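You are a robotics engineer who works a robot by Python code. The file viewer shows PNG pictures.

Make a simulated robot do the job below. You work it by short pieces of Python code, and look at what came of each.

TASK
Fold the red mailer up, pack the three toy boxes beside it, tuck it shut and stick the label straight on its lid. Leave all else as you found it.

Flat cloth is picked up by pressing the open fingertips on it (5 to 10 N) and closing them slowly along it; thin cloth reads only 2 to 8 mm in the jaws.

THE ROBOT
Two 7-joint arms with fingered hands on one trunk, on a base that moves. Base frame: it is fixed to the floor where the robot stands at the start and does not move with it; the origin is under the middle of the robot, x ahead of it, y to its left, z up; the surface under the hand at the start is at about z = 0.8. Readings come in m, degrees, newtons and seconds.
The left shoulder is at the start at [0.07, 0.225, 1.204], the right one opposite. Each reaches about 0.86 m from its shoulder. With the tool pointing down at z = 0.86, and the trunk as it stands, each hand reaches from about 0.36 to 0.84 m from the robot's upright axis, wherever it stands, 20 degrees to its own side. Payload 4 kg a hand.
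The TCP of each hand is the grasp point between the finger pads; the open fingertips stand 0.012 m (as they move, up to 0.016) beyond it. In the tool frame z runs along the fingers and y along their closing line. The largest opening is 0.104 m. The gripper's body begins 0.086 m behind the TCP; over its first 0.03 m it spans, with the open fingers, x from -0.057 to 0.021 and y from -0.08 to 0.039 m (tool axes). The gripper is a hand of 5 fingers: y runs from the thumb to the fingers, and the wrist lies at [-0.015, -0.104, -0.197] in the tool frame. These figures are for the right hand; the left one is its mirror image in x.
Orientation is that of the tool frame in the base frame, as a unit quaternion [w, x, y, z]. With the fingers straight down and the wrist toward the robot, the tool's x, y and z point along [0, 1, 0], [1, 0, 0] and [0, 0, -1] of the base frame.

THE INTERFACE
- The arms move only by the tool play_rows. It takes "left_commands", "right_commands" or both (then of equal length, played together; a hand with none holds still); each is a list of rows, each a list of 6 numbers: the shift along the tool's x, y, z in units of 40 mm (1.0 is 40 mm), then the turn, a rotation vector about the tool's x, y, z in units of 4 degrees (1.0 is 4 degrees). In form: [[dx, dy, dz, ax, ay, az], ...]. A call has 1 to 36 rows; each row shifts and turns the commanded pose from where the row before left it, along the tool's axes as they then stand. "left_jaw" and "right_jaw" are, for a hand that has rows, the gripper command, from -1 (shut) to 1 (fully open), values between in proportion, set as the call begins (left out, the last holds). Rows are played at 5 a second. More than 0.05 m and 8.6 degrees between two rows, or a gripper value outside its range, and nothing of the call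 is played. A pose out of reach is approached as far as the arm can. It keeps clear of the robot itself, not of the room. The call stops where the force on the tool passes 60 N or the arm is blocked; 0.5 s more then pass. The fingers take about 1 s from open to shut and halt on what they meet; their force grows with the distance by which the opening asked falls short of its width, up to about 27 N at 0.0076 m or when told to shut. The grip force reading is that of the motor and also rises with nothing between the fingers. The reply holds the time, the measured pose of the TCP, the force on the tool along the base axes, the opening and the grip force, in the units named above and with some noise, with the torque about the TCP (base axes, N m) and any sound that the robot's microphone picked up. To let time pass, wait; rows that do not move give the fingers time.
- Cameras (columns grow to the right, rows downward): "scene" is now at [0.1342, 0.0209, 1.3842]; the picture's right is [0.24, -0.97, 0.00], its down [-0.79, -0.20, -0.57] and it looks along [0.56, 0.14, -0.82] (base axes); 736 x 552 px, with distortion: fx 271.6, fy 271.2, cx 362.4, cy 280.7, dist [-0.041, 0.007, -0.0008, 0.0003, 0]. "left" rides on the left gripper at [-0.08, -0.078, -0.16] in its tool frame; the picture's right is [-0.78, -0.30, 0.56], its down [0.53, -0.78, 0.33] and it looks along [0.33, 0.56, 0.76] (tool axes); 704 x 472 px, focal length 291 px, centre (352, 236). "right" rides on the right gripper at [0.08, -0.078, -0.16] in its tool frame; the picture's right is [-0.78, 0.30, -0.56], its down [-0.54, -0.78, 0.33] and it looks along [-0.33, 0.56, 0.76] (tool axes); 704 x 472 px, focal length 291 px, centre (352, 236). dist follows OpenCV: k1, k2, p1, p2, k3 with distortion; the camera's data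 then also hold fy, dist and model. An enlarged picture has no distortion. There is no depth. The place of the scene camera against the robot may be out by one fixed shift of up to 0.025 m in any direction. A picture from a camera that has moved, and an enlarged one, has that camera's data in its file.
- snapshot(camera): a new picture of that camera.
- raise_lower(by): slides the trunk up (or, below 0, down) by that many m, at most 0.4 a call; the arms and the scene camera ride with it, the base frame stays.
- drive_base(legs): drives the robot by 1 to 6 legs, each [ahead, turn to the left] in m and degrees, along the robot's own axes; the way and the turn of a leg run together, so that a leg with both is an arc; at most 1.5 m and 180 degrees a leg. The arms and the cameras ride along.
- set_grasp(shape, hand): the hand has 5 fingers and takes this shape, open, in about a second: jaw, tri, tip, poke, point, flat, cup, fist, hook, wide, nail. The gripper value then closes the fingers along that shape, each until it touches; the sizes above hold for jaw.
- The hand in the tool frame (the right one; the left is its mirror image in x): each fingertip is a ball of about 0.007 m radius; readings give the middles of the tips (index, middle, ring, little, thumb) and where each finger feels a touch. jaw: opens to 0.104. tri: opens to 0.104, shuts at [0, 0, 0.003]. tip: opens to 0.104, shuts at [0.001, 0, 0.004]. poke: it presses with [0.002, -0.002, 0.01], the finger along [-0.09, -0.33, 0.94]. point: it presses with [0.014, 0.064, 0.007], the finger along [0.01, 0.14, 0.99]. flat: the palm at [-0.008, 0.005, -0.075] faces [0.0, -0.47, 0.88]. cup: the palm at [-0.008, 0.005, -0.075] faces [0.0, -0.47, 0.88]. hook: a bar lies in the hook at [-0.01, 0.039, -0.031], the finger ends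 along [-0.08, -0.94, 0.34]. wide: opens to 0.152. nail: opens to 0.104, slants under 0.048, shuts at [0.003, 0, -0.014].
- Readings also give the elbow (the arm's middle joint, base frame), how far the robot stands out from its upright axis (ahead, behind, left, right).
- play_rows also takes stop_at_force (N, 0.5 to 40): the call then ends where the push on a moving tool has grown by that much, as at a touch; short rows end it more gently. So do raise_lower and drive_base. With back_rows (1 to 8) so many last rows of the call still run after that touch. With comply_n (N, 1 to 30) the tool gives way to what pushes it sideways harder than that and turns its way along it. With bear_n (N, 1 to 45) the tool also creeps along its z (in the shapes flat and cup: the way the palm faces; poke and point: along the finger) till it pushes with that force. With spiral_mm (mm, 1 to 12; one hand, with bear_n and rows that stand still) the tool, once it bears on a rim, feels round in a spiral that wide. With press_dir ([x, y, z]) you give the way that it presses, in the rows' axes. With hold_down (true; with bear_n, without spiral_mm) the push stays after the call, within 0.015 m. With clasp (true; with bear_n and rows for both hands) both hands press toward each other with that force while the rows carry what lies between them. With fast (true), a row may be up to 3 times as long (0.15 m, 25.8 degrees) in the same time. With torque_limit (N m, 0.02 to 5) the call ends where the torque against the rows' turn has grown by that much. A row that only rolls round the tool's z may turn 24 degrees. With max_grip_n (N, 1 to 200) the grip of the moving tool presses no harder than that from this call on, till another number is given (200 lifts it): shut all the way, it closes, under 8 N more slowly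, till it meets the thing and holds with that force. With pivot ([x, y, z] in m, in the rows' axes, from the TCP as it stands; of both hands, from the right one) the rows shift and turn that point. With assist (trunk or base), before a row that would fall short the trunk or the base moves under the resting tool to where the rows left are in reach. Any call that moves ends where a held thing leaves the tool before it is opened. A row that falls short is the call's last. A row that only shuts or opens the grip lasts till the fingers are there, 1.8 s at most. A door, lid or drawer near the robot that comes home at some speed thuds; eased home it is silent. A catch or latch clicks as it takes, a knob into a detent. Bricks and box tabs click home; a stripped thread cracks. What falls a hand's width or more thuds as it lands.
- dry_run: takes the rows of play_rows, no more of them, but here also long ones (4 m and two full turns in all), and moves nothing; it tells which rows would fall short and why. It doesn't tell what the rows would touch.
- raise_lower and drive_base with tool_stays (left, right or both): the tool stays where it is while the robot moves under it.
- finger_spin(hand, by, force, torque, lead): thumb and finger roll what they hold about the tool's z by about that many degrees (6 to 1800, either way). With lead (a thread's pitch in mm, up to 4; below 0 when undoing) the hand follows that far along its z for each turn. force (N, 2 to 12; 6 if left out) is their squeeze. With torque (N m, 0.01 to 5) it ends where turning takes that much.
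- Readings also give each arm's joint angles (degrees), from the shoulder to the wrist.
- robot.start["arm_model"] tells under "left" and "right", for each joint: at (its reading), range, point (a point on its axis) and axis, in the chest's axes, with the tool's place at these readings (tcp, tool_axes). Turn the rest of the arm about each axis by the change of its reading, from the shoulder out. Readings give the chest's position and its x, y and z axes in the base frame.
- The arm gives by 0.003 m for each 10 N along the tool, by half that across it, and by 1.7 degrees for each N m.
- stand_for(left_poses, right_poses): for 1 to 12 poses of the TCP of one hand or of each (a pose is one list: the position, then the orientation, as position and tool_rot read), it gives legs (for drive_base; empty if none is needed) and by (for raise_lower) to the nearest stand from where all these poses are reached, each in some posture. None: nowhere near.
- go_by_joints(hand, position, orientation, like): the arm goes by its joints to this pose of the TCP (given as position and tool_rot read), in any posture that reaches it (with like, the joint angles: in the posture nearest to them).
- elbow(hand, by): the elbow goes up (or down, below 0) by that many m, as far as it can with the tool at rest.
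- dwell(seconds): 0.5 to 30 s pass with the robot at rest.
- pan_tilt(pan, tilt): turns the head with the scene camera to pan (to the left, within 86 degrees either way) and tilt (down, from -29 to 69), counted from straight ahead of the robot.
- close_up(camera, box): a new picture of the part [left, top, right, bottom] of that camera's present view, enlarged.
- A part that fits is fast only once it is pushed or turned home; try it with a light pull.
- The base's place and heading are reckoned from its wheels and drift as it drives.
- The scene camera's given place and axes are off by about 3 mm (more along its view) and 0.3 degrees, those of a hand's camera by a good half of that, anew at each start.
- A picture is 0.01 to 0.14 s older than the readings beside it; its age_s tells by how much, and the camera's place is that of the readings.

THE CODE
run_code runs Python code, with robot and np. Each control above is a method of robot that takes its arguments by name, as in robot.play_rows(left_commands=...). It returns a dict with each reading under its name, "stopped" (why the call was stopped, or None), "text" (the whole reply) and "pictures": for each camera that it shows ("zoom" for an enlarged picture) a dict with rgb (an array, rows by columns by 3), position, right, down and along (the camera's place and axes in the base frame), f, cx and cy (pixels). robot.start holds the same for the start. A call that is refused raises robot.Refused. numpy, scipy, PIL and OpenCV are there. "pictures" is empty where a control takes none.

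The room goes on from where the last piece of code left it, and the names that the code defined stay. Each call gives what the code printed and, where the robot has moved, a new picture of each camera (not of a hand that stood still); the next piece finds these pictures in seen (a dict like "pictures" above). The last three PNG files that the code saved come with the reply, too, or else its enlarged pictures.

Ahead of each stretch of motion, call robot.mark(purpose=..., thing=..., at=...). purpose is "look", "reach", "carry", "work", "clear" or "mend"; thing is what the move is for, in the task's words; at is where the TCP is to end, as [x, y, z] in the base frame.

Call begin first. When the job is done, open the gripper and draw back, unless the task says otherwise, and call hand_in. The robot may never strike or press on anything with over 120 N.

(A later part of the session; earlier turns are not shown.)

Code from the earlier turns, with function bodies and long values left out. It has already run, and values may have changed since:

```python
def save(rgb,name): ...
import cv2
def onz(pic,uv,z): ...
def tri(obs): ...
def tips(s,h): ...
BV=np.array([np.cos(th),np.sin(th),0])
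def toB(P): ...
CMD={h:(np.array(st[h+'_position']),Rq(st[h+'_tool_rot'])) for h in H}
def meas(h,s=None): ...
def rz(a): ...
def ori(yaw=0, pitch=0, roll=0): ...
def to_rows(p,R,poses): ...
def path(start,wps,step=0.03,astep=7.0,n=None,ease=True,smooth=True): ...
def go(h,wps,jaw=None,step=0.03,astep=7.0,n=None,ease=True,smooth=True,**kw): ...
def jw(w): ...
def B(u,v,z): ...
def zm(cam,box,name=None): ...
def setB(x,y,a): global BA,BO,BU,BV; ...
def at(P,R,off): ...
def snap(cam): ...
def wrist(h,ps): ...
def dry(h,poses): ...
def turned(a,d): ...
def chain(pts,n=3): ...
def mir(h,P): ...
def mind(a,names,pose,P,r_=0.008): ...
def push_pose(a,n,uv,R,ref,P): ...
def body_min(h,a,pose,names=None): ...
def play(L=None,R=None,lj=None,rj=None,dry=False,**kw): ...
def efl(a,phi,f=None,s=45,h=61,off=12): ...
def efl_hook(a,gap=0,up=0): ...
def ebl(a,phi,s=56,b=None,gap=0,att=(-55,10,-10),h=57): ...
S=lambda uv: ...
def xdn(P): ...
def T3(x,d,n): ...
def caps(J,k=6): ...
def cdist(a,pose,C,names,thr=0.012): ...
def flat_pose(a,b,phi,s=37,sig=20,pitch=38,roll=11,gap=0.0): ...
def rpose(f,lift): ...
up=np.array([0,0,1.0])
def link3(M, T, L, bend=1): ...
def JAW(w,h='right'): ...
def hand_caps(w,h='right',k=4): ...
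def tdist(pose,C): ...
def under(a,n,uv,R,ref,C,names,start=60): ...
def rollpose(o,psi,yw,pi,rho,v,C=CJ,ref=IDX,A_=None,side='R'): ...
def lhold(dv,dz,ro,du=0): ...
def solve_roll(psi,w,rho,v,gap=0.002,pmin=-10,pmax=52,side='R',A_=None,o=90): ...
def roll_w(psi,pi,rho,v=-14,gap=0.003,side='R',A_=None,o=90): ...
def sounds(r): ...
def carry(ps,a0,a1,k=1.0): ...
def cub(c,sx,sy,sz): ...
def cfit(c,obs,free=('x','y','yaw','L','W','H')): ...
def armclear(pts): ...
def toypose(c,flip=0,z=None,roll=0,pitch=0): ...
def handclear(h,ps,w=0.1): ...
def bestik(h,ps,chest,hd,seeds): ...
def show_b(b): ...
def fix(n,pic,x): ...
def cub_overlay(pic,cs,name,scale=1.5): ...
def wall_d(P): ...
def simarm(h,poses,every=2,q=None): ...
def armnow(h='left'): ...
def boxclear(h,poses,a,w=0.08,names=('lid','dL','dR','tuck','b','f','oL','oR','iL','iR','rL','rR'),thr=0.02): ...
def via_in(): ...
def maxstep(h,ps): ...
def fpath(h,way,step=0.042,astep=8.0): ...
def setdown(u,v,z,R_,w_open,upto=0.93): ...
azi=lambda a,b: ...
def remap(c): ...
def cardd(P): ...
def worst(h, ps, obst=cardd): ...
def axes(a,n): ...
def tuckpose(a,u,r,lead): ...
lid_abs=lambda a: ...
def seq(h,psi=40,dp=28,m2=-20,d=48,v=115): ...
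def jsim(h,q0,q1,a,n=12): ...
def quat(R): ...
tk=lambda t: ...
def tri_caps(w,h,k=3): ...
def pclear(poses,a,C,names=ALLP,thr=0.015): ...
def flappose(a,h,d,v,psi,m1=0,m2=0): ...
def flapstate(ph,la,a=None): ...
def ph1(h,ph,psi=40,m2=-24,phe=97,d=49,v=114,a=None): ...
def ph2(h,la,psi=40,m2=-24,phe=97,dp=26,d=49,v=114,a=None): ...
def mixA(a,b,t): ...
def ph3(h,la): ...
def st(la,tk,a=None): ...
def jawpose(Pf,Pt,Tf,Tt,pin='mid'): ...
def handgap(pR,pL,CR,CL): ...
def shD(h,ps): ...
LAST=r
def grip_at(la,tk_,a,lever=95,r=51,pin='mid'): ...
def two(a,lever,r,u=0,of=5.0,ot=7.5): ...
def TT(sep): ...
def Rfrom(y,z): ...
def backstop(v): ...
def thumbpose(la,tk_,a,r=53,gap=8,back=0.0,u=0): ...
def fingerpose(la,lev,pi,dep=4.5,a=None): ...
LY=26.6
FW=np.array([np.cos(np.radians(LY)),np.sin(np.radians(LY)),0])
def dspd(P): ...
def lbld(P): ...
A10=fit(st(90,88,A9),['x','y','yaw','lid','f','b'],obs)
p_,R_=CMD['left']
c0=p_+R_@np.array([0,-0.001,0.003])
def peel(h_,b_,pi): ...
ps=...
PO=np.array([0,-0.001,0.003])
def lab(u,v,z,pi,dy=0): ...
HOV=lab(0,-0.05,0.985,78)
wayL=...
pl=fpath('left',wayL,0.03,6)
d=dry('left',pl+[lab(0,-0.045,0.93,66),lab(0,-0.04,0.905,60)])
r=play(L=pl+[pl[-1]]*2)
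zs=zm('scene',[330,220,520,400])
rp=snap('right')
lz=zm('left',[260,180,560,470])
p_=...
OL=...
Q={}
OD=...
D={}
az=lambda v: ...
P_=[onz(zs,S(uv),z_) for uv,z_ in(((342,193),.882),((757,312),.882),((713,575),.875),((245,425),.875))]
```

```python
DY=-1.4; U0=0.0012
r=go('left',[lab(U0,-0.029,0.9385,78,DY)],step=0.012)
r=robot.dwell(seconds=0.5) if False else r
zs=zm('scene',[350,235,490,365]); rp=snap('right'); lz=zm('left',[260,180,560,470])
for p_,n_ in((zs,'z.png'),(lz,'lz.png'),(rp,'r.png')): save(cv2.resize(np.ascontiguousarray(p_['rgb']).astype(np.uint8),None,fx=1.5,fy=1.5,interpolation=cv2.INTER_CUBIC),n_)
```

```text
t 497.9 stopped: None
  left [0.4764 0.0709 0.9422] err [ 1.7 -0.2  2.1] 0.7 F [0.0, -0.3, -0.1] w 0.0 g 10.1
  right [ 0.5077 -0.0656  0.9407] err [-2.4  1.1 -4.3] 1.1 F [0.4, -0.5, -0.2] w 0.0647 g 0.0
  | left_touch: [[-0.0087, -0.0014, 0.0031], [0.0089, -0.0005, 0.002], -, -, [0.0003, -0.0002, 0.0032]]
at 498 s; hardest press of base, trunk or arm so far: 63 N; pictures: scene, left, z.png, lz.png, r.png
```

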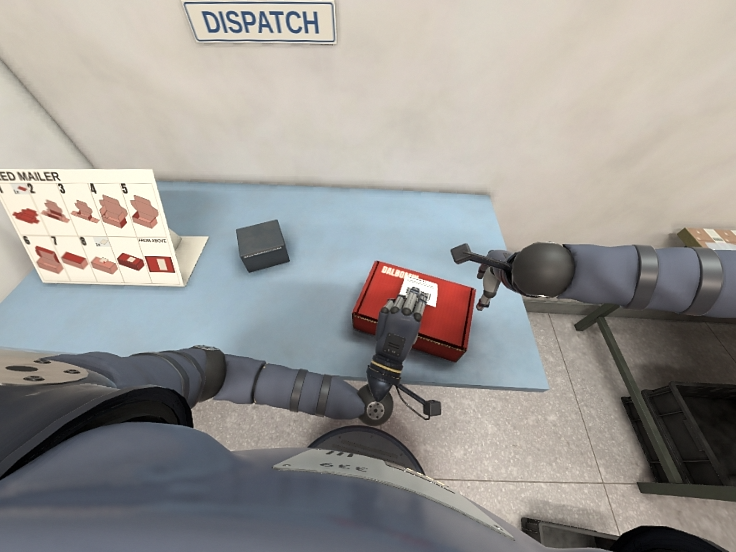

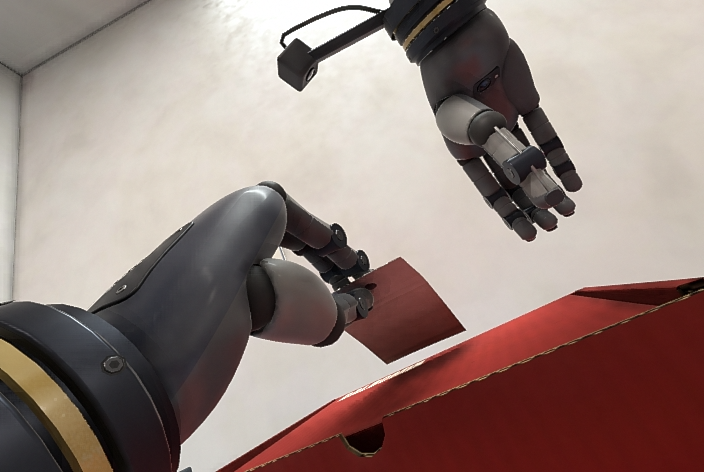

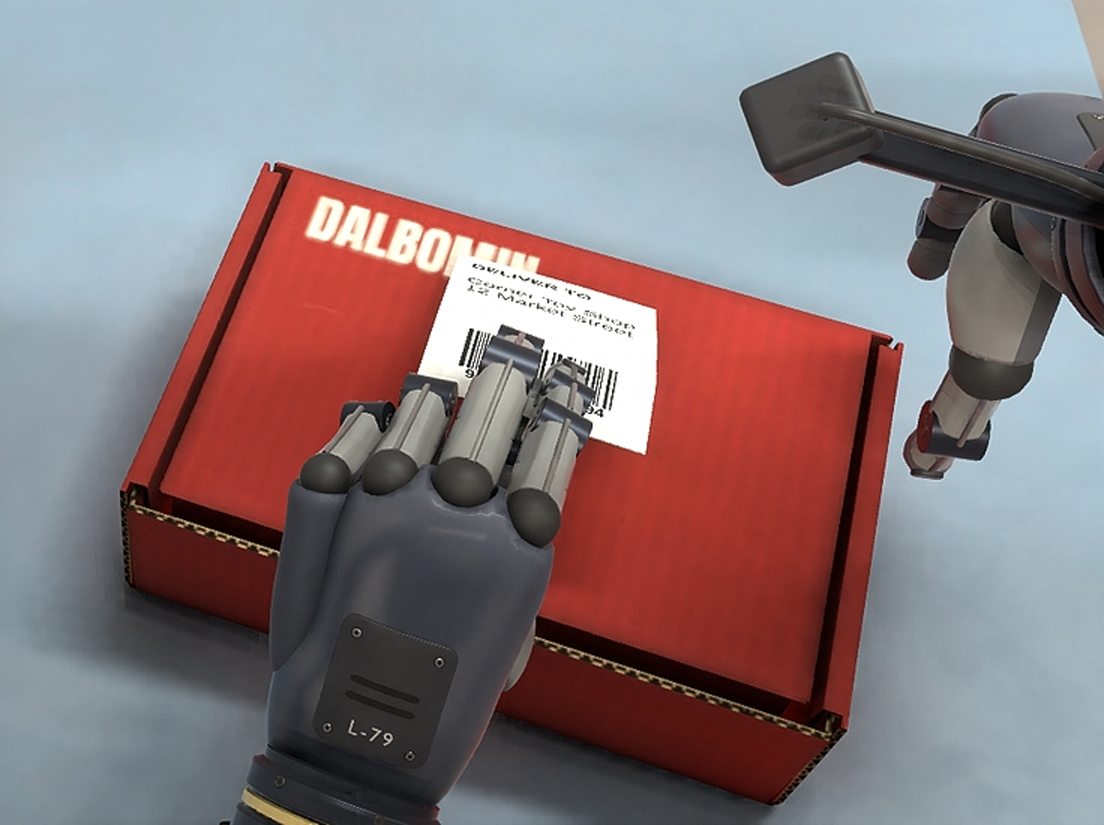

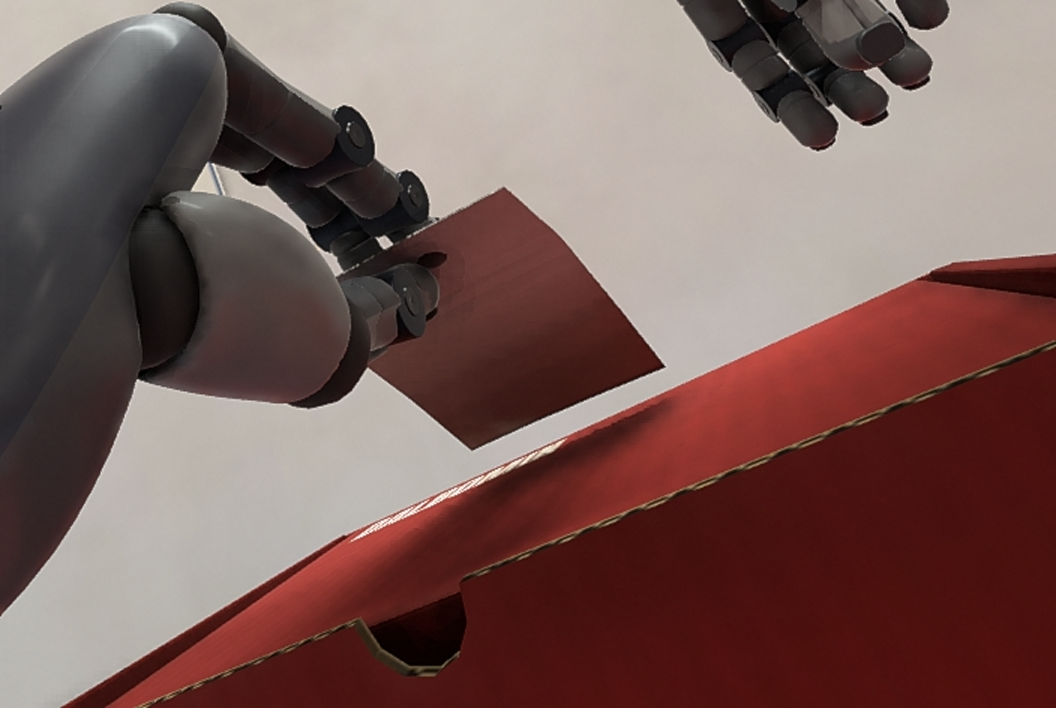

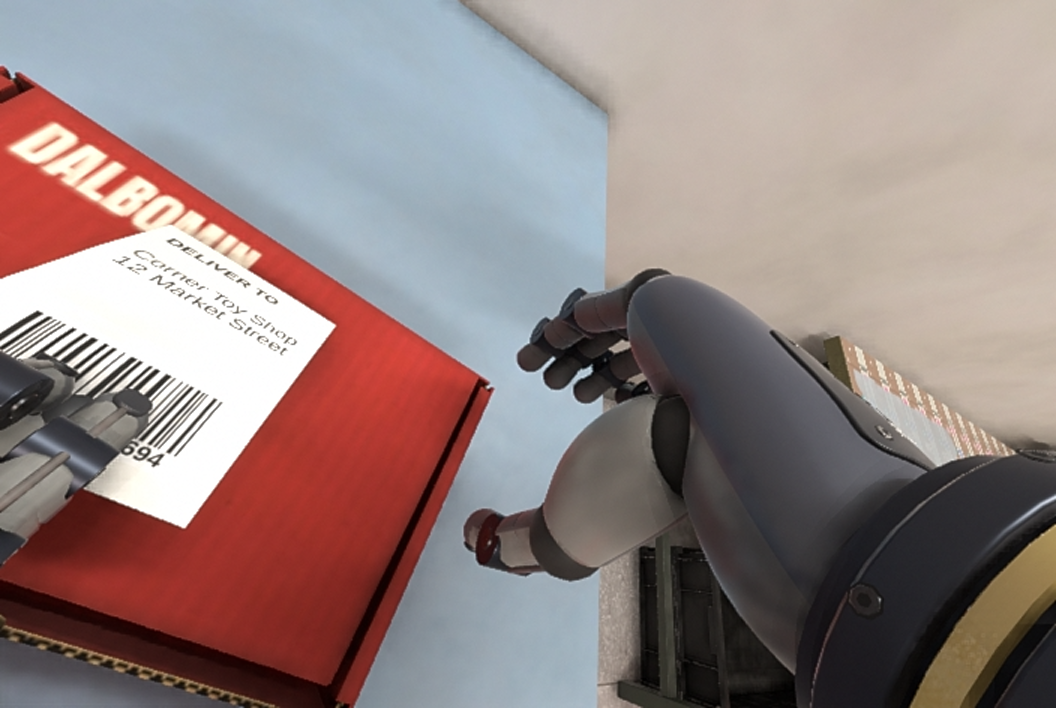

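```python
OL={'FL':[(zs,S((461,254))),(lz,S((472,450))),(rp,S((172,223)))],'FR':[(zs,S((658,309))),(lz,S((665,367))),(rp,S((336,324)))],'NR':[(zs,S((645,455))),(lz,S((504,187))),(rp,S((185,528)))]}
for k,o in OL.items(): Q[k],e=tri(o); print(k,np.round(toB(Q[k]),4),e)
print('label far edge',az(Q['FL']-Q['FR'])-90,np.linalg.norm(Q['FL']-Q['FR']),'side',az(Q['FR']-Q['NR']),np.linalg.norm(Q['FR']-Q['NR']))
print('pinch',np.round(toB(meas('left')[0]+meas('left')[1]@PO),4))
for nm,pic,pts in(('scene',zs,((290,170),(871,335),(812,703),(161,494))),):
    P_=[onz(pic,S(uv),z_) for uv,z_ in zip(pts,(.8815,.8815,.873,.873))]
    print([round(az(v),2) for v in(rz(-90)@(P_[0]-P_[1]),rz(-90)@(P_[3]-P_[2]),P_[1]-P_[2],P_[0]-P_[3])],np.round([toB(p_) for p_ in P_],4))
print('logo',np.round([toB(onz(rp,S(uv),0.881)) for uv in((8,150),(52,123),(261,256))],4))
```

```text
FL [-0.0413  0.0582  0.8914] [0.0018, 0.0004, 0.0017]
FR [0.035  0.0598 0.8894] [0.0015, 0.0004, 0.0016]
NR [ 0.0378 -0.0397  0.9447] [0.0017, 0.0009, 0.0017]
label far edge -12.987595299268563 0.07632976193684715 side -12.521697391383773 0.11384640142235455
pinch [ 0.001  -0.0273  0.9406]
[np.float64(-14.39), np.float64(-13.97), np.float64(-13.56), np.float64(-13.79)] [[-0.1171  0.0811  0.8815]
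 [ 0.1147  0.08    0.8815]
 [ 0.1162 -0.0711  0.873 ]
 [-0.1162 -0.0717  0.873 ]]
logo [[-0.1009  0.0546  0.881 ]
 [-0.1019  0.0748  0.881 ]
 [-0.0121  0.0746  0.881 ]]
at 498 s; hardest press of base, trunk or arm so far: 63 N; pictures: none, as the robot has not moved
```

```python
DY=-2.6; U0=0.0019
RP=ori(BA+90,-9,2.5); TM=np.array([-0.0107,0.0385,0.0040])
def lidz(v): return 0.8818-(0.081-v)*0.052
def press(u,v,h): return at(B(u,v,lidz(v)+0.007+h),RP,TM)
wl=[lab(U0,-0.0285,0.935,78,DY),lab(U0,-0.029,0.929,77,DY),lab(U0,-0.0327,0.921,71,DY),lab(U0,-0.036,0.9125,64,DY)]
pr=fpath('right',[(B(0.085,0.035,0.945),ori(BA+45,-4)),press(0,0.039,0.028)],0.03,7.8); pl=path(CMD['left'],wl,0.006,4,n=len(pr))
CR=hand_caps(0.066,'right',3); CL=tri_caps(0,'left')
print(len(pr),min(handgap(a_,b_,CR,CL) for a_,b_ in zip(pr,pl)),handgap(press(0,0.039,0),pl[-1],CR,CL),handgap(press(0,0.015,0),pl[-1],CR,CL))
A10['tuck']=85; print(pclear([pl[-1]],A10,tri_caps(0.012,'left'),thr=0.02))
r=robot.dry_run(left_commands=to_rows(*CMD['left'],pl+[pl[-1]]*2),right_commands=to_rows(*CMD['right'],pr+[press(0,0.039,0),press(0,0.015,0)])); print(r['text'].split('\n')[0])
assert r['text'].startswith('every')
robot.mark(purpose='carry',thing='lay the label on the lid of the red mailer',at=[float(x) for x in pl[-1][0]])
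r=play(L=pl,R=pr)
zs=zm('scene',[350,235,490,365]); rp=zm('right',[130,90,480,440]); lz=zm('left',[260,180,560,470])
for p_,n_ in((zs,'z.png'),(lz,'lz.png'),(rp,'r.png')): save(cv2.resize(np.ascontiguousarray(p_['rgb']).astype(np.uint8),None,fx=1.5,fy=1.5,interpolation=cv2.INTER_CUBIC),n_)
```

```text
13 (0.04, 'idx', 'mid') (0.039, 'idx', 'mid') (0.016, 'idx', 'mid')
{'thb/f': (12.4, 0), 'thb/lid': (16.7, 0), 'thb/tuck': (19.0, 0)}
every row is in reach
t 500.9 stopped: None
  left [0.4699 0.0714 0.9156] err [ 1.7 -0.7  0.9] 0.3 F [0.0, 0.4, 0.1] w 0.0 g 10.1
  right [0.523  0.0215 0.9232] err [-1.2  0.2 -1.8] 0.9 F [0.7, -0.3, 0.4] w 0.0647 g 0.0
  | left_touch: [[-0.0088, -0.0013, 0.0044], [0.0098, 0.0, 0.003], -, -, [0.0013, -0.0013, 0.0034]]
at 501 s; hardest press of base, trunk or arm so far: 63 N; pictures: scene, right, left, z.png, lz.png, r.png
```

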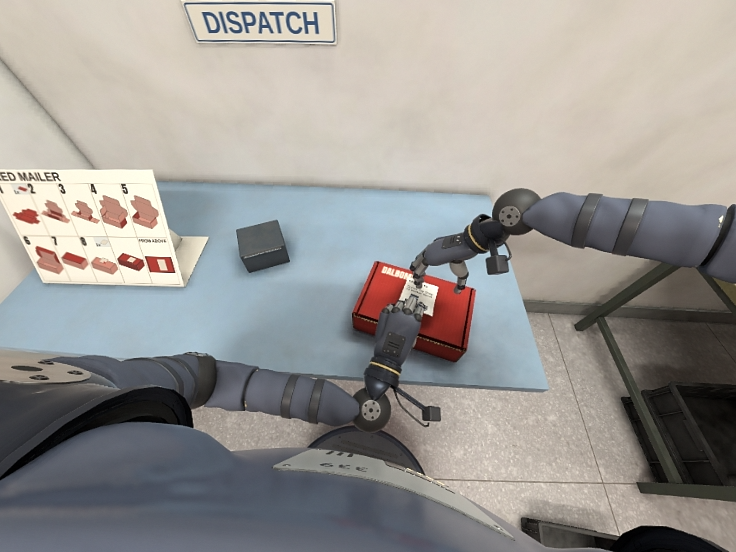

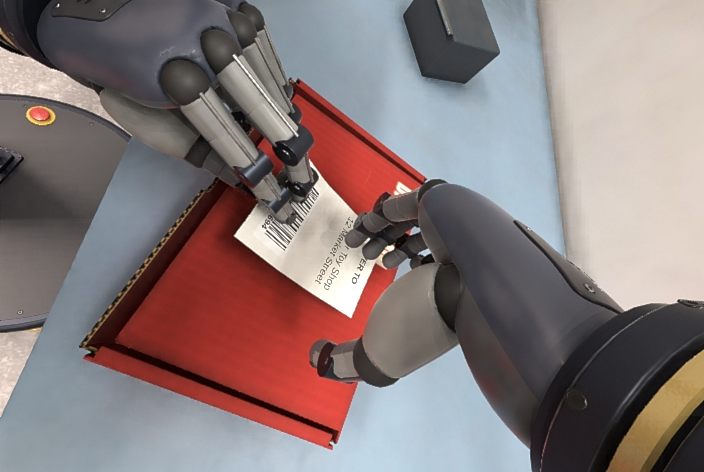

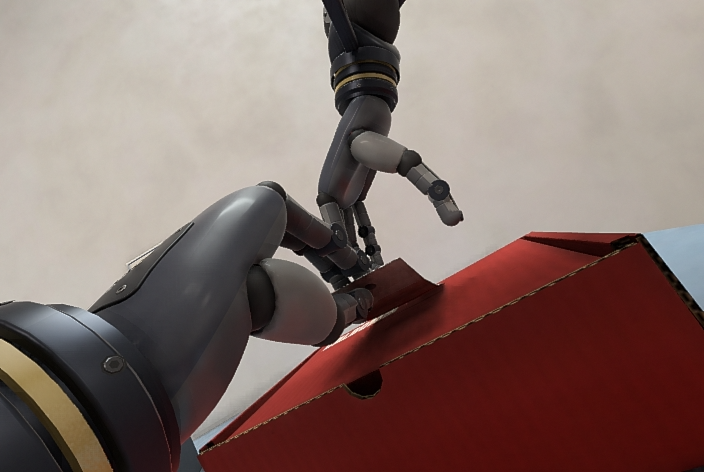

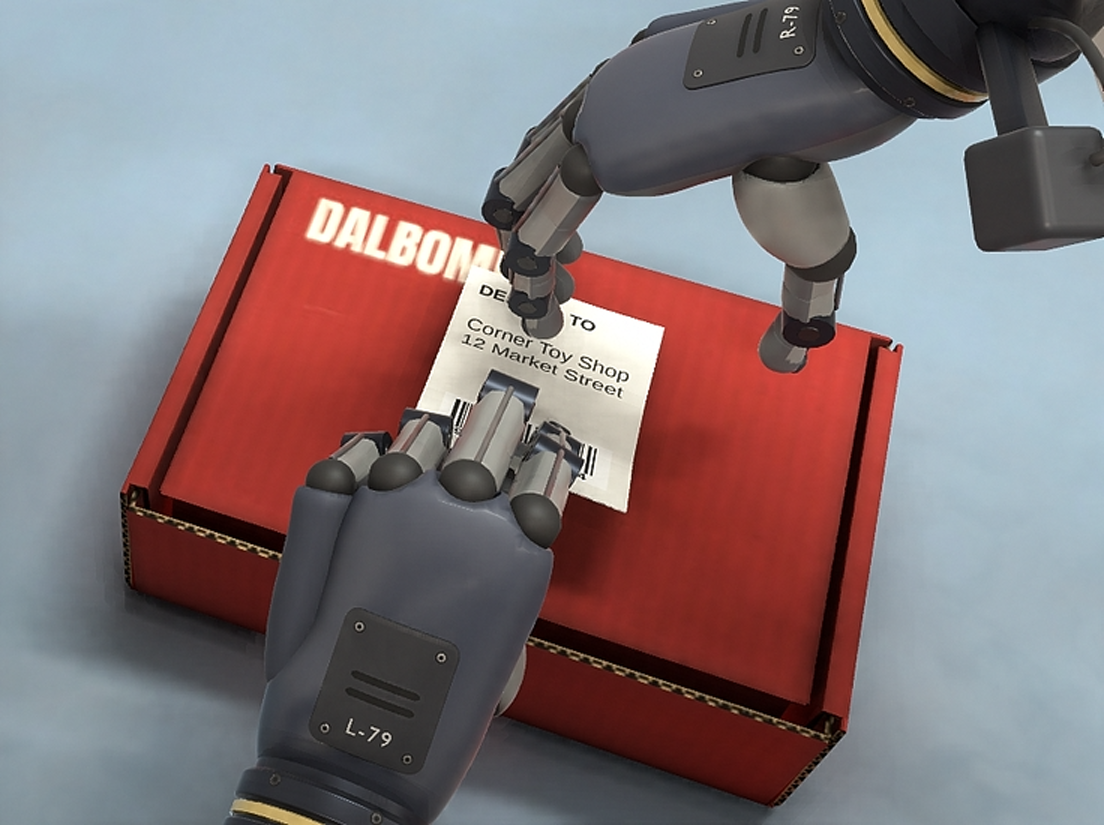

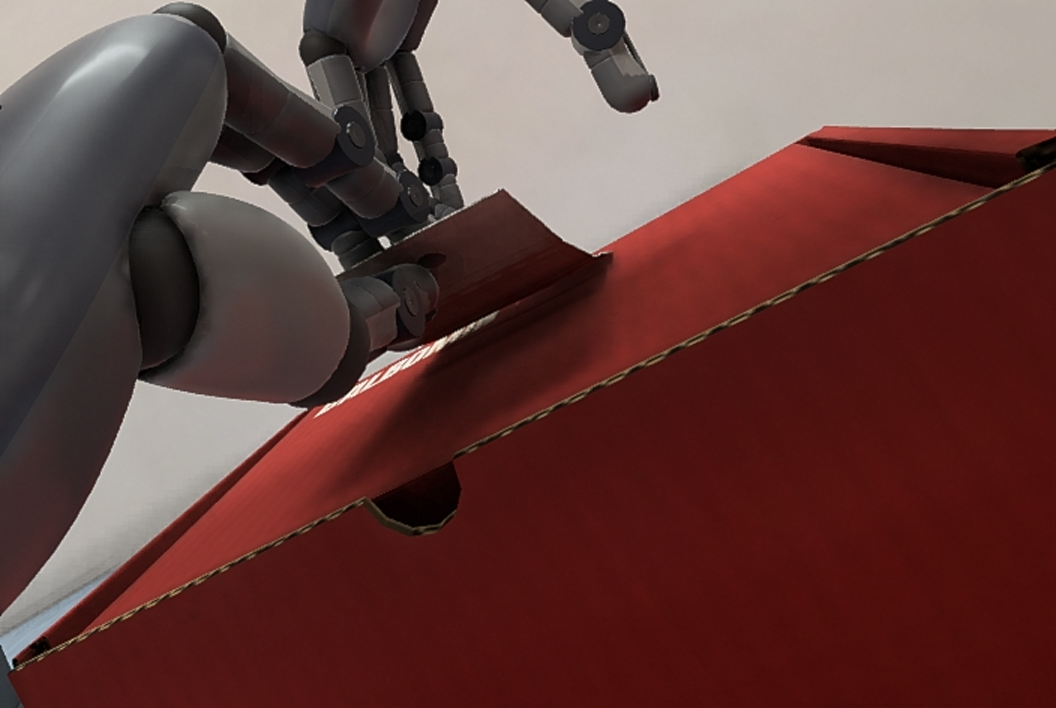

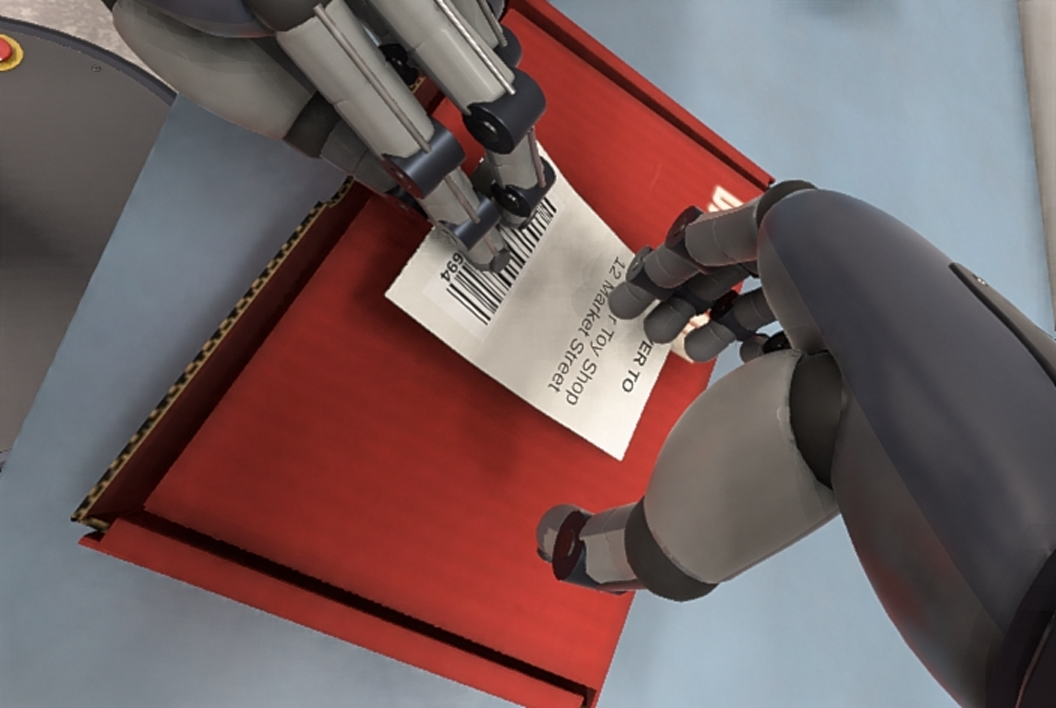

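```python
OL={'FR':[(zs,S((664,327))),(lz,S((611,254))),(rp,S((622,460)))],'NR':[(zs,S((626,513))),(lz,S((502,190))),(rp,S((386,295)))]}
for k,o in OL.items(): Q[k],e=tri(o); print(k,np.round(toB(Q[k]),4),e)
zf=Q['FR'][2]; FLs=onz(zs,S((472,265)),zf); FRs=onz(zs,S((664,327)),zf); print(np.round(toB(FLs),4),np.round(toB(FRs),4))
print('label far edge',az(FLs-FRs)-90,'side',az(Q['FR']-Q['NR']))
a1,a2=onz(zs,S((290,172)),0.8815),onz(zs,S((870,337)),0.8815); print('lid back',az(a1-a2)-90)
b1,b2=onz(rp,S((143,509)),0.873),onz(rp,S((585,689)),0.8815); print('lid side (right cam)',az(b2-b1),np.round(toB(b1),4),np.round(toB(b2),4))
c1,c2=onz(rp,S((386,295)),Q['NR'][2]),onz(rp,S((622,460)),zf); print('label side (right cam)',az(c2-c1))
print(np.round([toB(t) for t in tips(LAST,'right')],4))
```

```text
FR [0.0393 0.0558 0.8813] [0.002, 0.0008, 0.0016]
NR [ 0.0381 -0.0504  0.9204] [0.0014, 0.001, 0.0016]
[-0.0355  0.061   0.8813] [0.0406 0.0577 0.8813]
label far edge -16.644731709640823 side -14.755021079783926
lid back -14.425545237657133
lid side (right cam) -14.48072107704375 [ 0.1129 -0.0762  0.873 ] [0.1138 0.0732 0.8815]
label side (right cam) -14.872006764341977
[[-0.0013  0.0216  0.913 ]
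 [-0.0016  0.0382  0.9123]
 [-0.0018  0.0543  0.9144]
 [-0.0056  0.0703  0.9268]
 [ 0.0786  0.0265  0.9262]]
at 501 s; hardest press of base, trunk or arm so far: 63 N; pictures: none, as the robot has not moved
```

```python
robot.mark(purpose='work',thing='press the label onto the lid',at=[float(x) for x in press(0.001,0.037,0)[0]])
pr=path(CMD['right'],[press(0.001,0.037,0.004)],0.007,7); pl=path(CMD['left'],[lab(U0,-0.033,0.911,63,DY)],n=len(pr))
r=play(L=pl,R=pr)
r=play(R=[CMD['right']]*5,bear_n=7,hold_down=True)
print(np.round([toB(t) for t in tips(LAST,'right')],4),sounds(r))
zs=zm('scene',[350,235,490,365]); rp=zm('right',[130,90,480,440]); lz=zm('left',[260,180,560,470])
for p_,n_ in((zs,'z.png'),(lz,'lz.png'),(rp,'r.png')): save(cv2.resize(np.ascontiguousarray(p_['rgb']).astype(np.uint8),None,fx=1.5,fy=1.5,interpolation=cv2.INTER_CUBIC),n_)
```

```text
t 502.2 stopped: None
  left [0.4721 0.0705 0.9148] err [ 1.  -0.8  1.5] 0.4 F [-0.4, 0.2, -1.0] w 0.0 g 10.3
  right [0.5217 0.0223 0.9007] err [-0.3  1.5 -0.2] 0.9 F [0.8, 0.2, 3.3] w 0.0641 g 0.1
  | left_touch: [[-0.0085, 0.0006, 0.0031], [0.0099, 0.0001, 0.0021], -, -, [0.0017, -0.0011, 0.0026]]
  | right_touch: [[0.0102, 0.0424, 0.0118], -, -, -, -]
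t 503.7 stopped: None
  left [0.4721 0.0705 0.9147] err [ 1.  -0.8  1.4] 0.4 F [0.7, 0.2, -1.4] w 0.0 g 9.5
  right [0.5219 0.0221 0.8992] err [ 0.4 -0.2  2.3] 1.1 F [1.8, -2.1, 7.9] w 0.0634 g 0.0
  | left_mean force: [0.64, -0.1, -1.09]
  | left_touch: [[-0.0096, 0.0002, 0.0036], [0.0094, 0.0006, 0.0016], -, -, [0.001, -0.0006, 0.003]]
  | right_mean force: [1.18, -0.49, 5.97]
  | right_touch: [[0.01, 0.0425, 0.0104], [-0.0151, 0.0388, 0.0123], -, -, -]
[[-0.0013  0.0201  0.8898]
 [-0.002   0.0372  0.8887]
 [-0.0021  0.0532  0.8909]
 [-0.0057  0.0693  0.9033]
 [ 0.0783  0.0251  0.9018]] ['hardest press of base, trunk or arm so far: 63 N', 'stops so far: 1']
at 504 s; hardest press of base, trunk or arm so far: 63 N; pictures: scene, right, z.png, lz.png, r.png
```

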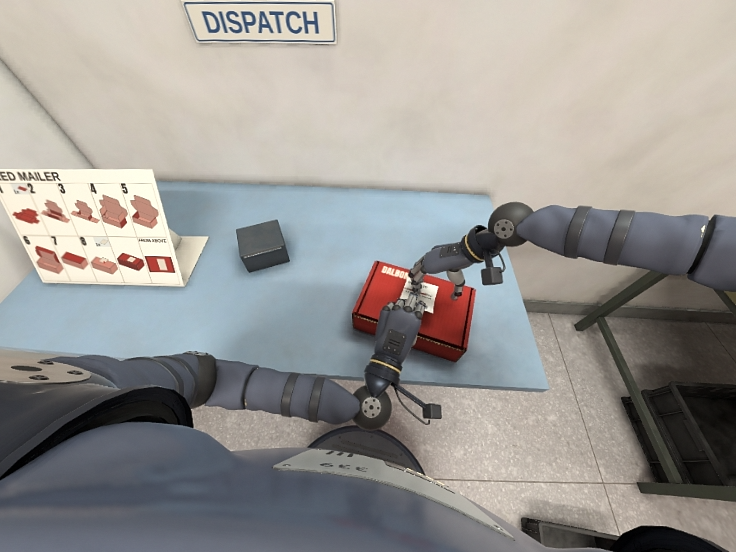

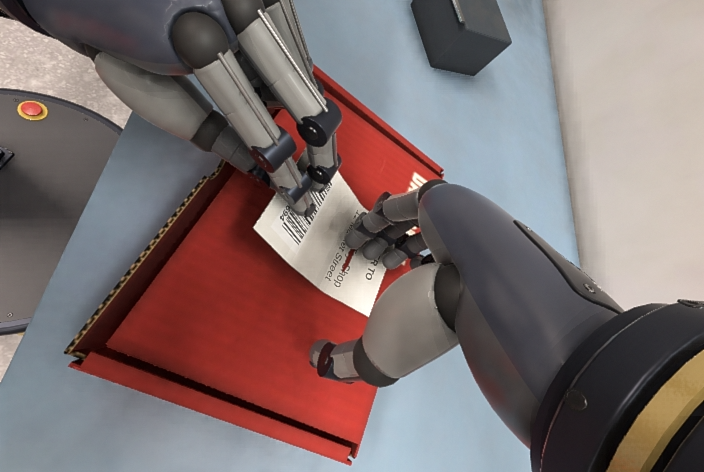

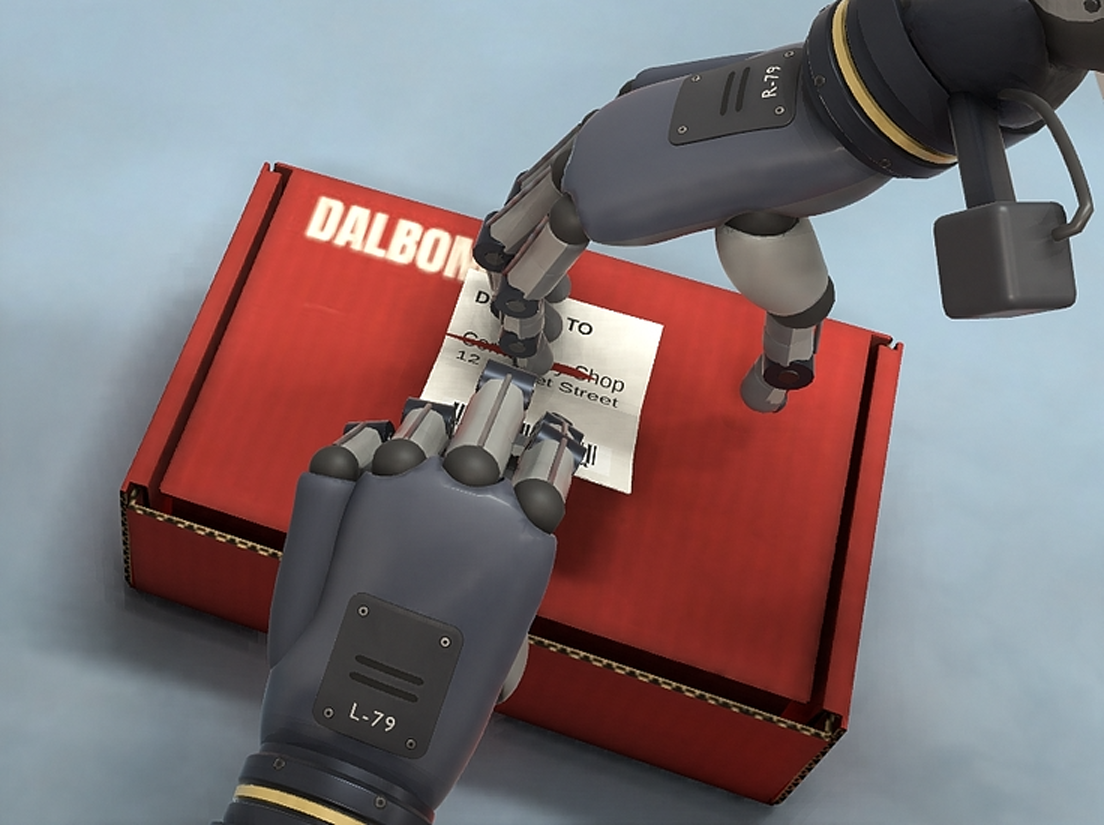

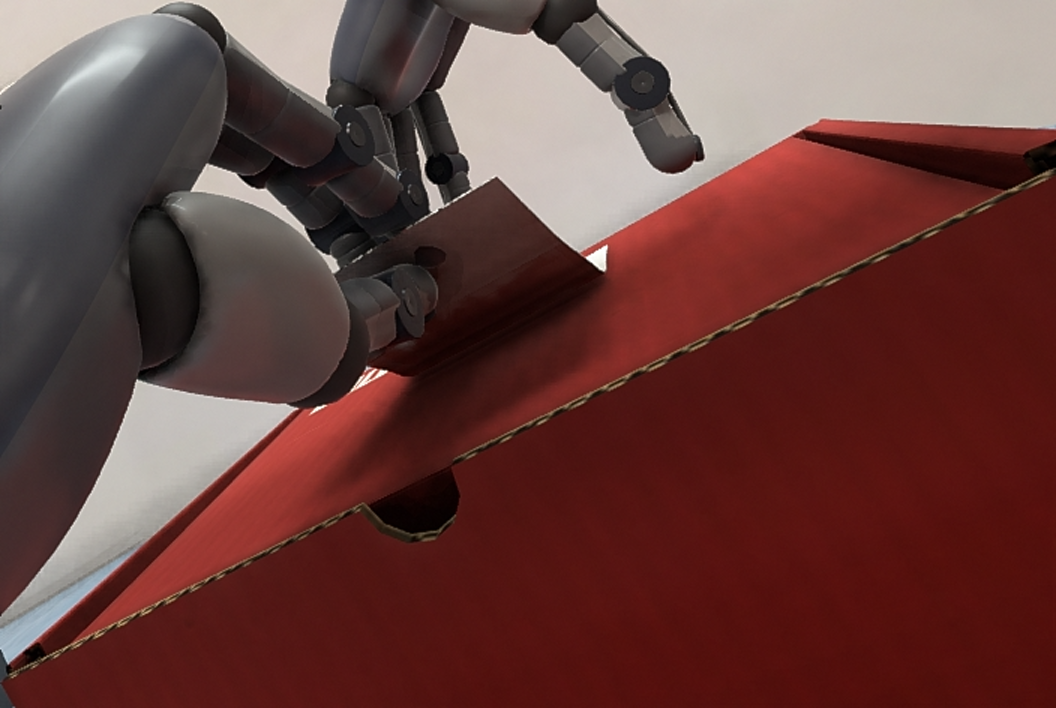

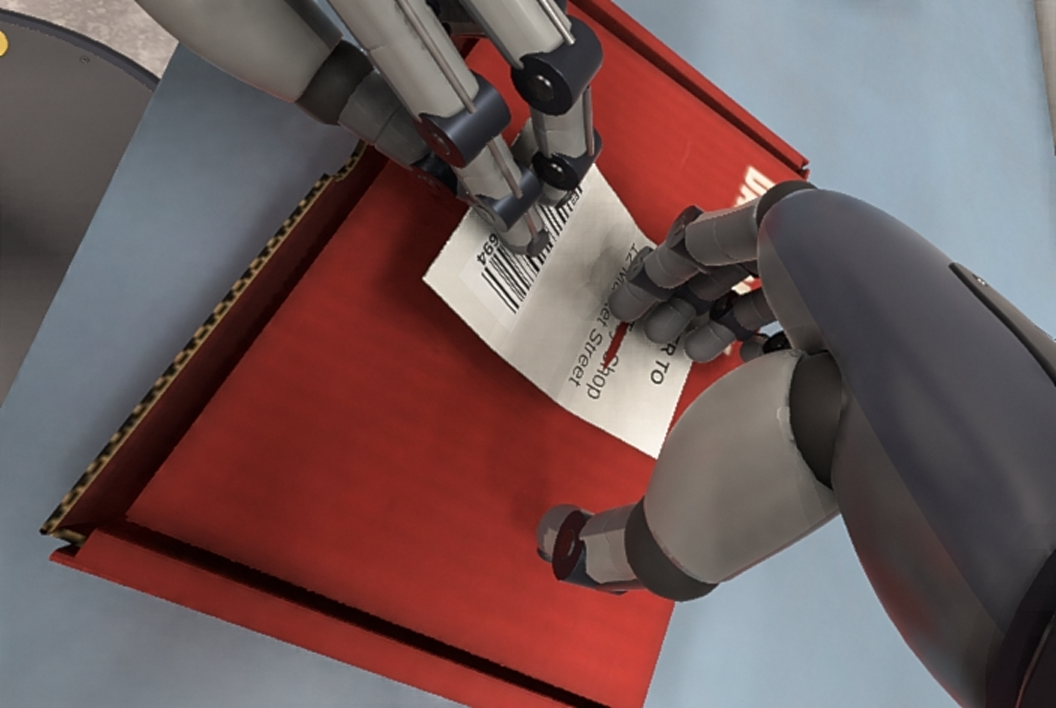

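```python
p_,R_=CMD['left']
wl=[(p_-0.02*BV+0.001*up,R_),(p_-0.042*BV+0.006*up,R_)]
pl=[CMD['left']]+path(CMD['left'],wl,0.011,7)
print(pclear(pl,A10,tri_caps(0.014,'left'),thr=0.015),dry('left',pl))
robot.mark(purpose='clear',thing='label',at=[float(x) for x in pl[-1][0]])
r=play(L=pl,lj=jw(0.014))
zs=zm('scene',[350,235,490,365]); rp=zm('right',[130,90,480,440]); lz=zm('left',[260,180,560,470])
for p_,n_ in((zs,'z.png'),(lz,'lz.png'),(rp,'r.png')): save(cv2.resize(np.ascontiguousarray(p_['rgb']).astype(np.uint8),None,fx=1.5,fy=1.5,interpolation=cv2.INTER_CUBIC),n_)
```

```text
{'thb/f': (11.3, 0), 'thb/lid': (14.3, 0)} every row is in reach
t 507.1 stopped: None
  left [0.4303 0.083  0.9207] err [-0.1  1.4  1.4] 0.3 F [0.6, 0.6, 0.4] w 0.0148 g 0.1
  right [0.5187 0.0219 0.8979] err [-2.8 -0.4  1. ] 0.9 F [-3.2, -0.4, 8.0] w 0.0633 g 0.0
  | left_touch: [-, -, -, -, [-0.0002, -0.0084, 0.0041]]
  | right_touch: [-, [-0.0146, 0.038, 0.012], -, -, -]
at 507 s; hardest press of base, trunk or arm so far: 63 N; pictures: scene, left, z.png, lz.png, r.png
```

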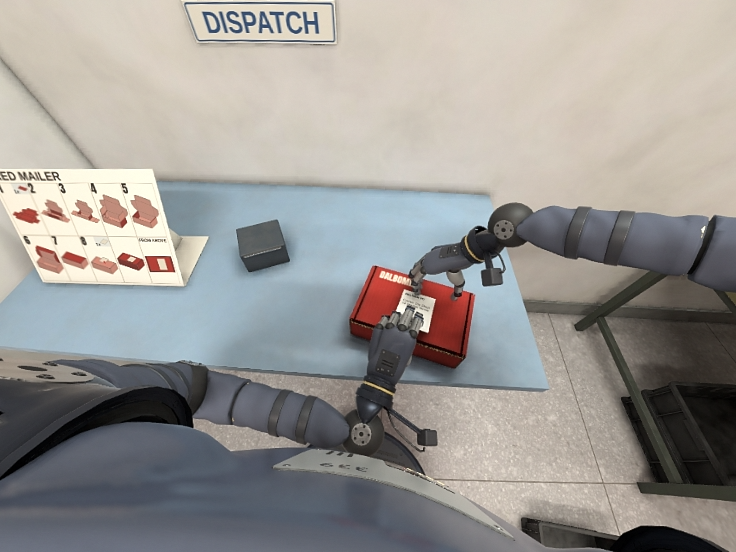

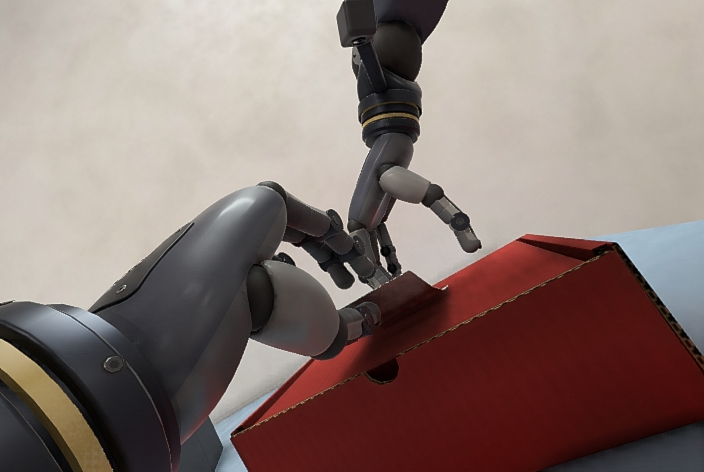

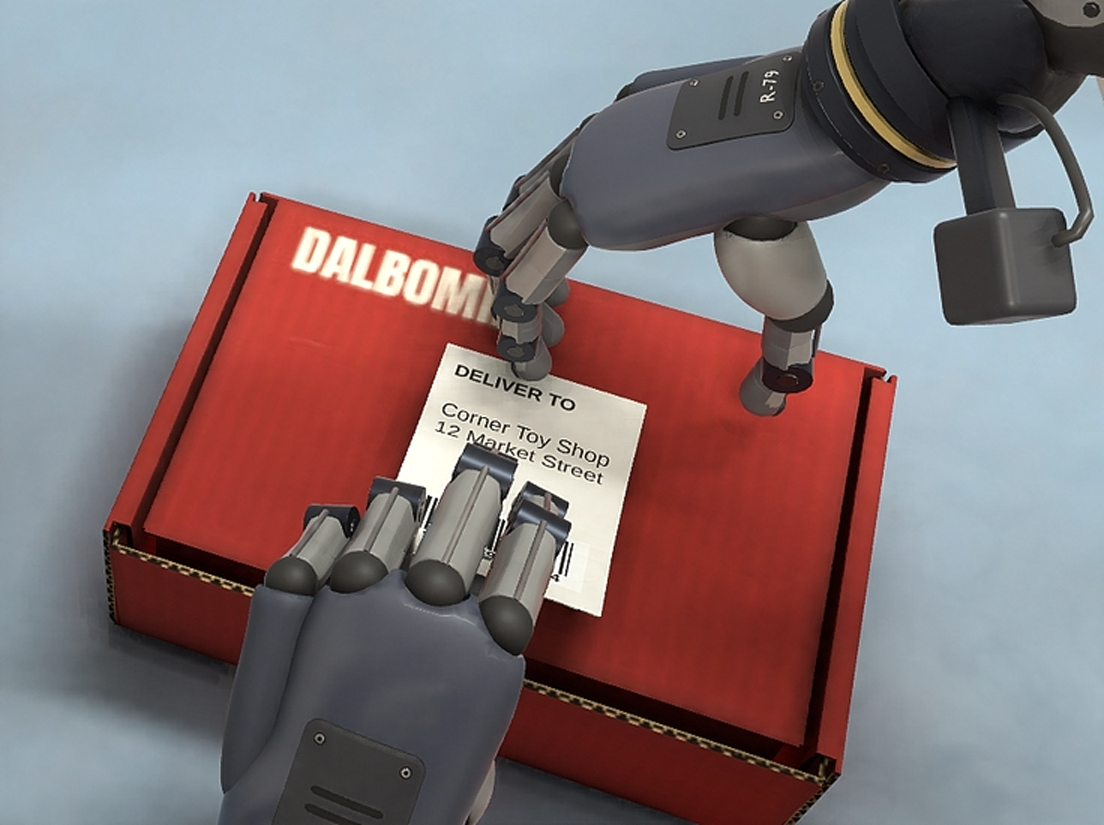

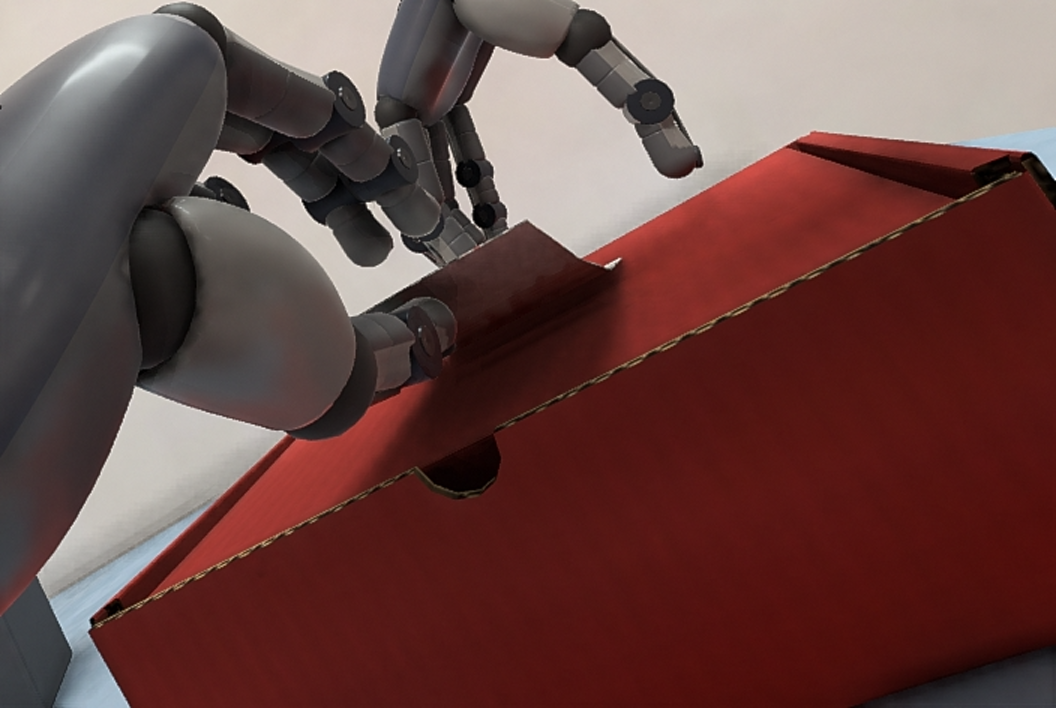

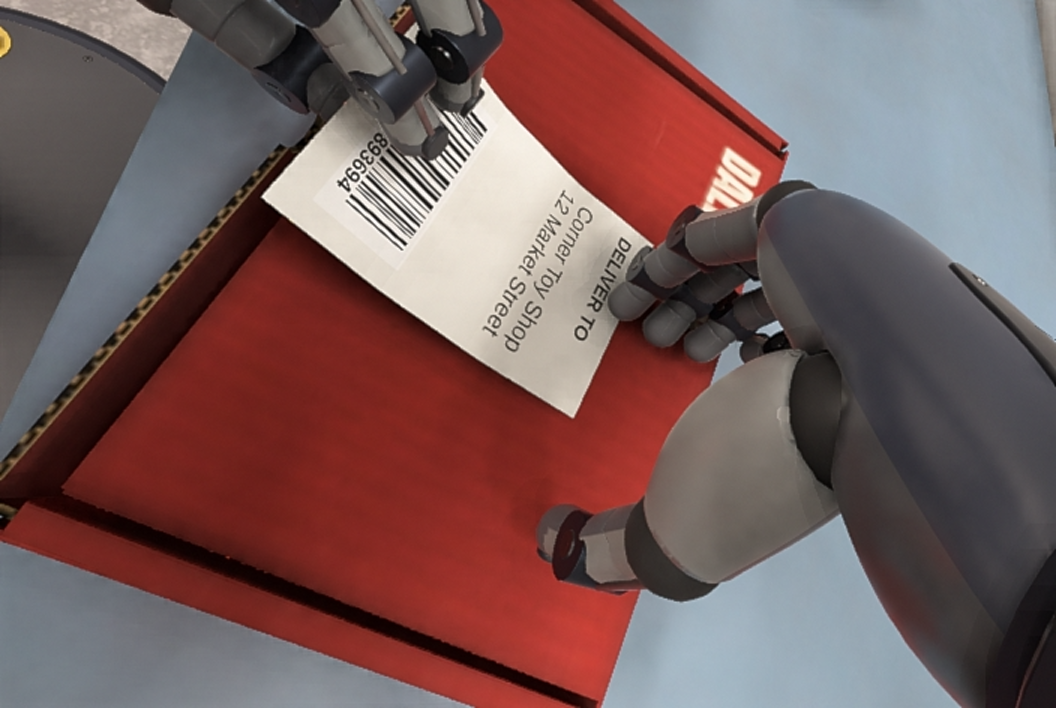

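```python
print(LAST['text'])
l1=zm('left',[330,255,470,350]); r1=zm('right',[220,90,360,200]); 
for p_,n_ in((l1,'l1.png'),(r1,'r1.png')): save(cv2.resize(np.ascontiguousarray(p_['rgb']).astype(np.uint8),None,fx=1.5,fy=1.5,interpolation=cv2.INTER_CUBIC),n_)
OL={'FR':[(zs,S((647,405))),(lz,S((622,259))),(rp,S((573,417)))],'NR':[(zs,S((600,616))),(lz,S((526,220))),(rp,S((263,197)))]}
for k,o in OL.items(): Q[k],e=tri(o); print(k,np.round(toB(Q[k]),4),e)
P_=[onz(zs,S(uv),z_) for uv,z_ in zip(((276,202),(864,370),(803,745),(142,530)),(.8815,.8815,.873,.873))]
print([round(az(v),2) for v in(rz(-90)@(P_[0]-P_[1]),rz(-90)@(P_[3]-P_[2]),P_[1]-P_[2],P_[0]-P_[3])],np.round([toB(p_) for p_ in P_],4))
print(np.round([toB(t) for t in tips(LAST,'left')[[0,1,4]]],4),np.round([toB(t) for t in tips(LAST,'right')[:3]],4))
```

```text
clock: 507.1
left_position: [0.4303, 0.083, 0.9207]
left_tool_rot: [0.421, 0.684, 0.509, 0.31]
left_wrist_force: [0.6, 0.6, 0.4]
left_wrist_torque: [0.01, -0.02, 0.0]
left_gripper_width: 0.0148
left_grip_force: 0.1
left_shape: tri
left_fingertips: [[-0.009, 0.014, 0.0034], [0.0083, 0.0141, 0.0048], [0.0248, -0.0073, -0.0552], [0.0367, -0.0083, -0.0625], [-0.0001, -0.017, 0.0038]]
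left_touch: [-, -, -, -, [-0.0002, -0.0084, 0.0041]]
left_joint angles: [16.2, 23.1, -88.4, 112.0, -83.5, -79.8, 92.8]
left_elbow: [0.2494, 0.4707, 0.9382]
right_position: [0.5187, 0.0219, 0.8979]
right_tool_rot: [-0.036, 0.124, 0.989, -0.069]
right_wrist_force: [-3.2, -0.4, 8.0]
right_still pressing with: 7
right_wrist_torque: [0.25, -0.14, 0.09]
right_gripper_width: 0.0633
right_grip_force: 0.0
right_shape: jaw
right_fingertips: [[0.0066, 0.0406, 0.0036], [-0.0114, 0.0388, 0.0038], [-0.0271, 0.0401, 0.001], [-0.0424, 0.042, -0.0127], [0.0006, -0.0411, 0.0034]]
right_touch: [-, [-0.0146, 0.038, 0.012], -, -, -]
right_joint angles: [90.9, 32.8, -114.5, 95.4, 107.4, -41.3, -31.5]
right_elbow: [0.3454, -0.2744, 1.2335]
left joints allow a turn about the tool's z of: [210.0, -90.0]
trunk travel left (down, up): [-0.733, 0.207]
robot x, y, heading: [0.0499, 0.1593, -8.4]
stands out: [0.559, 0.27, 0.394, 0.466]
chest position: [0.0469, 0.1576, 1.2378]
chest axes: [[0.9901, -0.1403, 0.001], [0.1403, 0.9901, 0.0002], [-0.001, 0.0, 1.0]]
head pan, tilt: [14.0, 54.9]
hardest press of base, trunk or arm so far: 63 N
stops so far: 1
FR [0.0405 0.0174 0.8826] [0.0011, 0.0012, 0.0016]
NR [ 0.0386 -0.0886  0.918 ] [0.0003, 0.0008, 0.001]
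[np.float64(-14.23), np.float64(-13.93), np.float64(-13.65), np.float64(-14.2)] [[-0.1171  0.0628  0.8815]
 [ 0.1146  0.0624  0.8815]
 [ 0.1158 -0.0876  0.873 ]
 [-0.1172 -0.0884  0.873 ]]
[[ 0.0098 -0.0687  0.9317]
 [-0.0074 -0.0666  0.9311]
 [ 0.0004 -0.082   0.9038]] [[-0.0016  0.0162  0.8888]
 [ 0.0004  0.0341  0.8879]
 [-0.0012  0.0499  0.8896]]
at 507 s; hardest press of base, trunk or arm so far: 63 N; pictures: l1.png, r1.png
```

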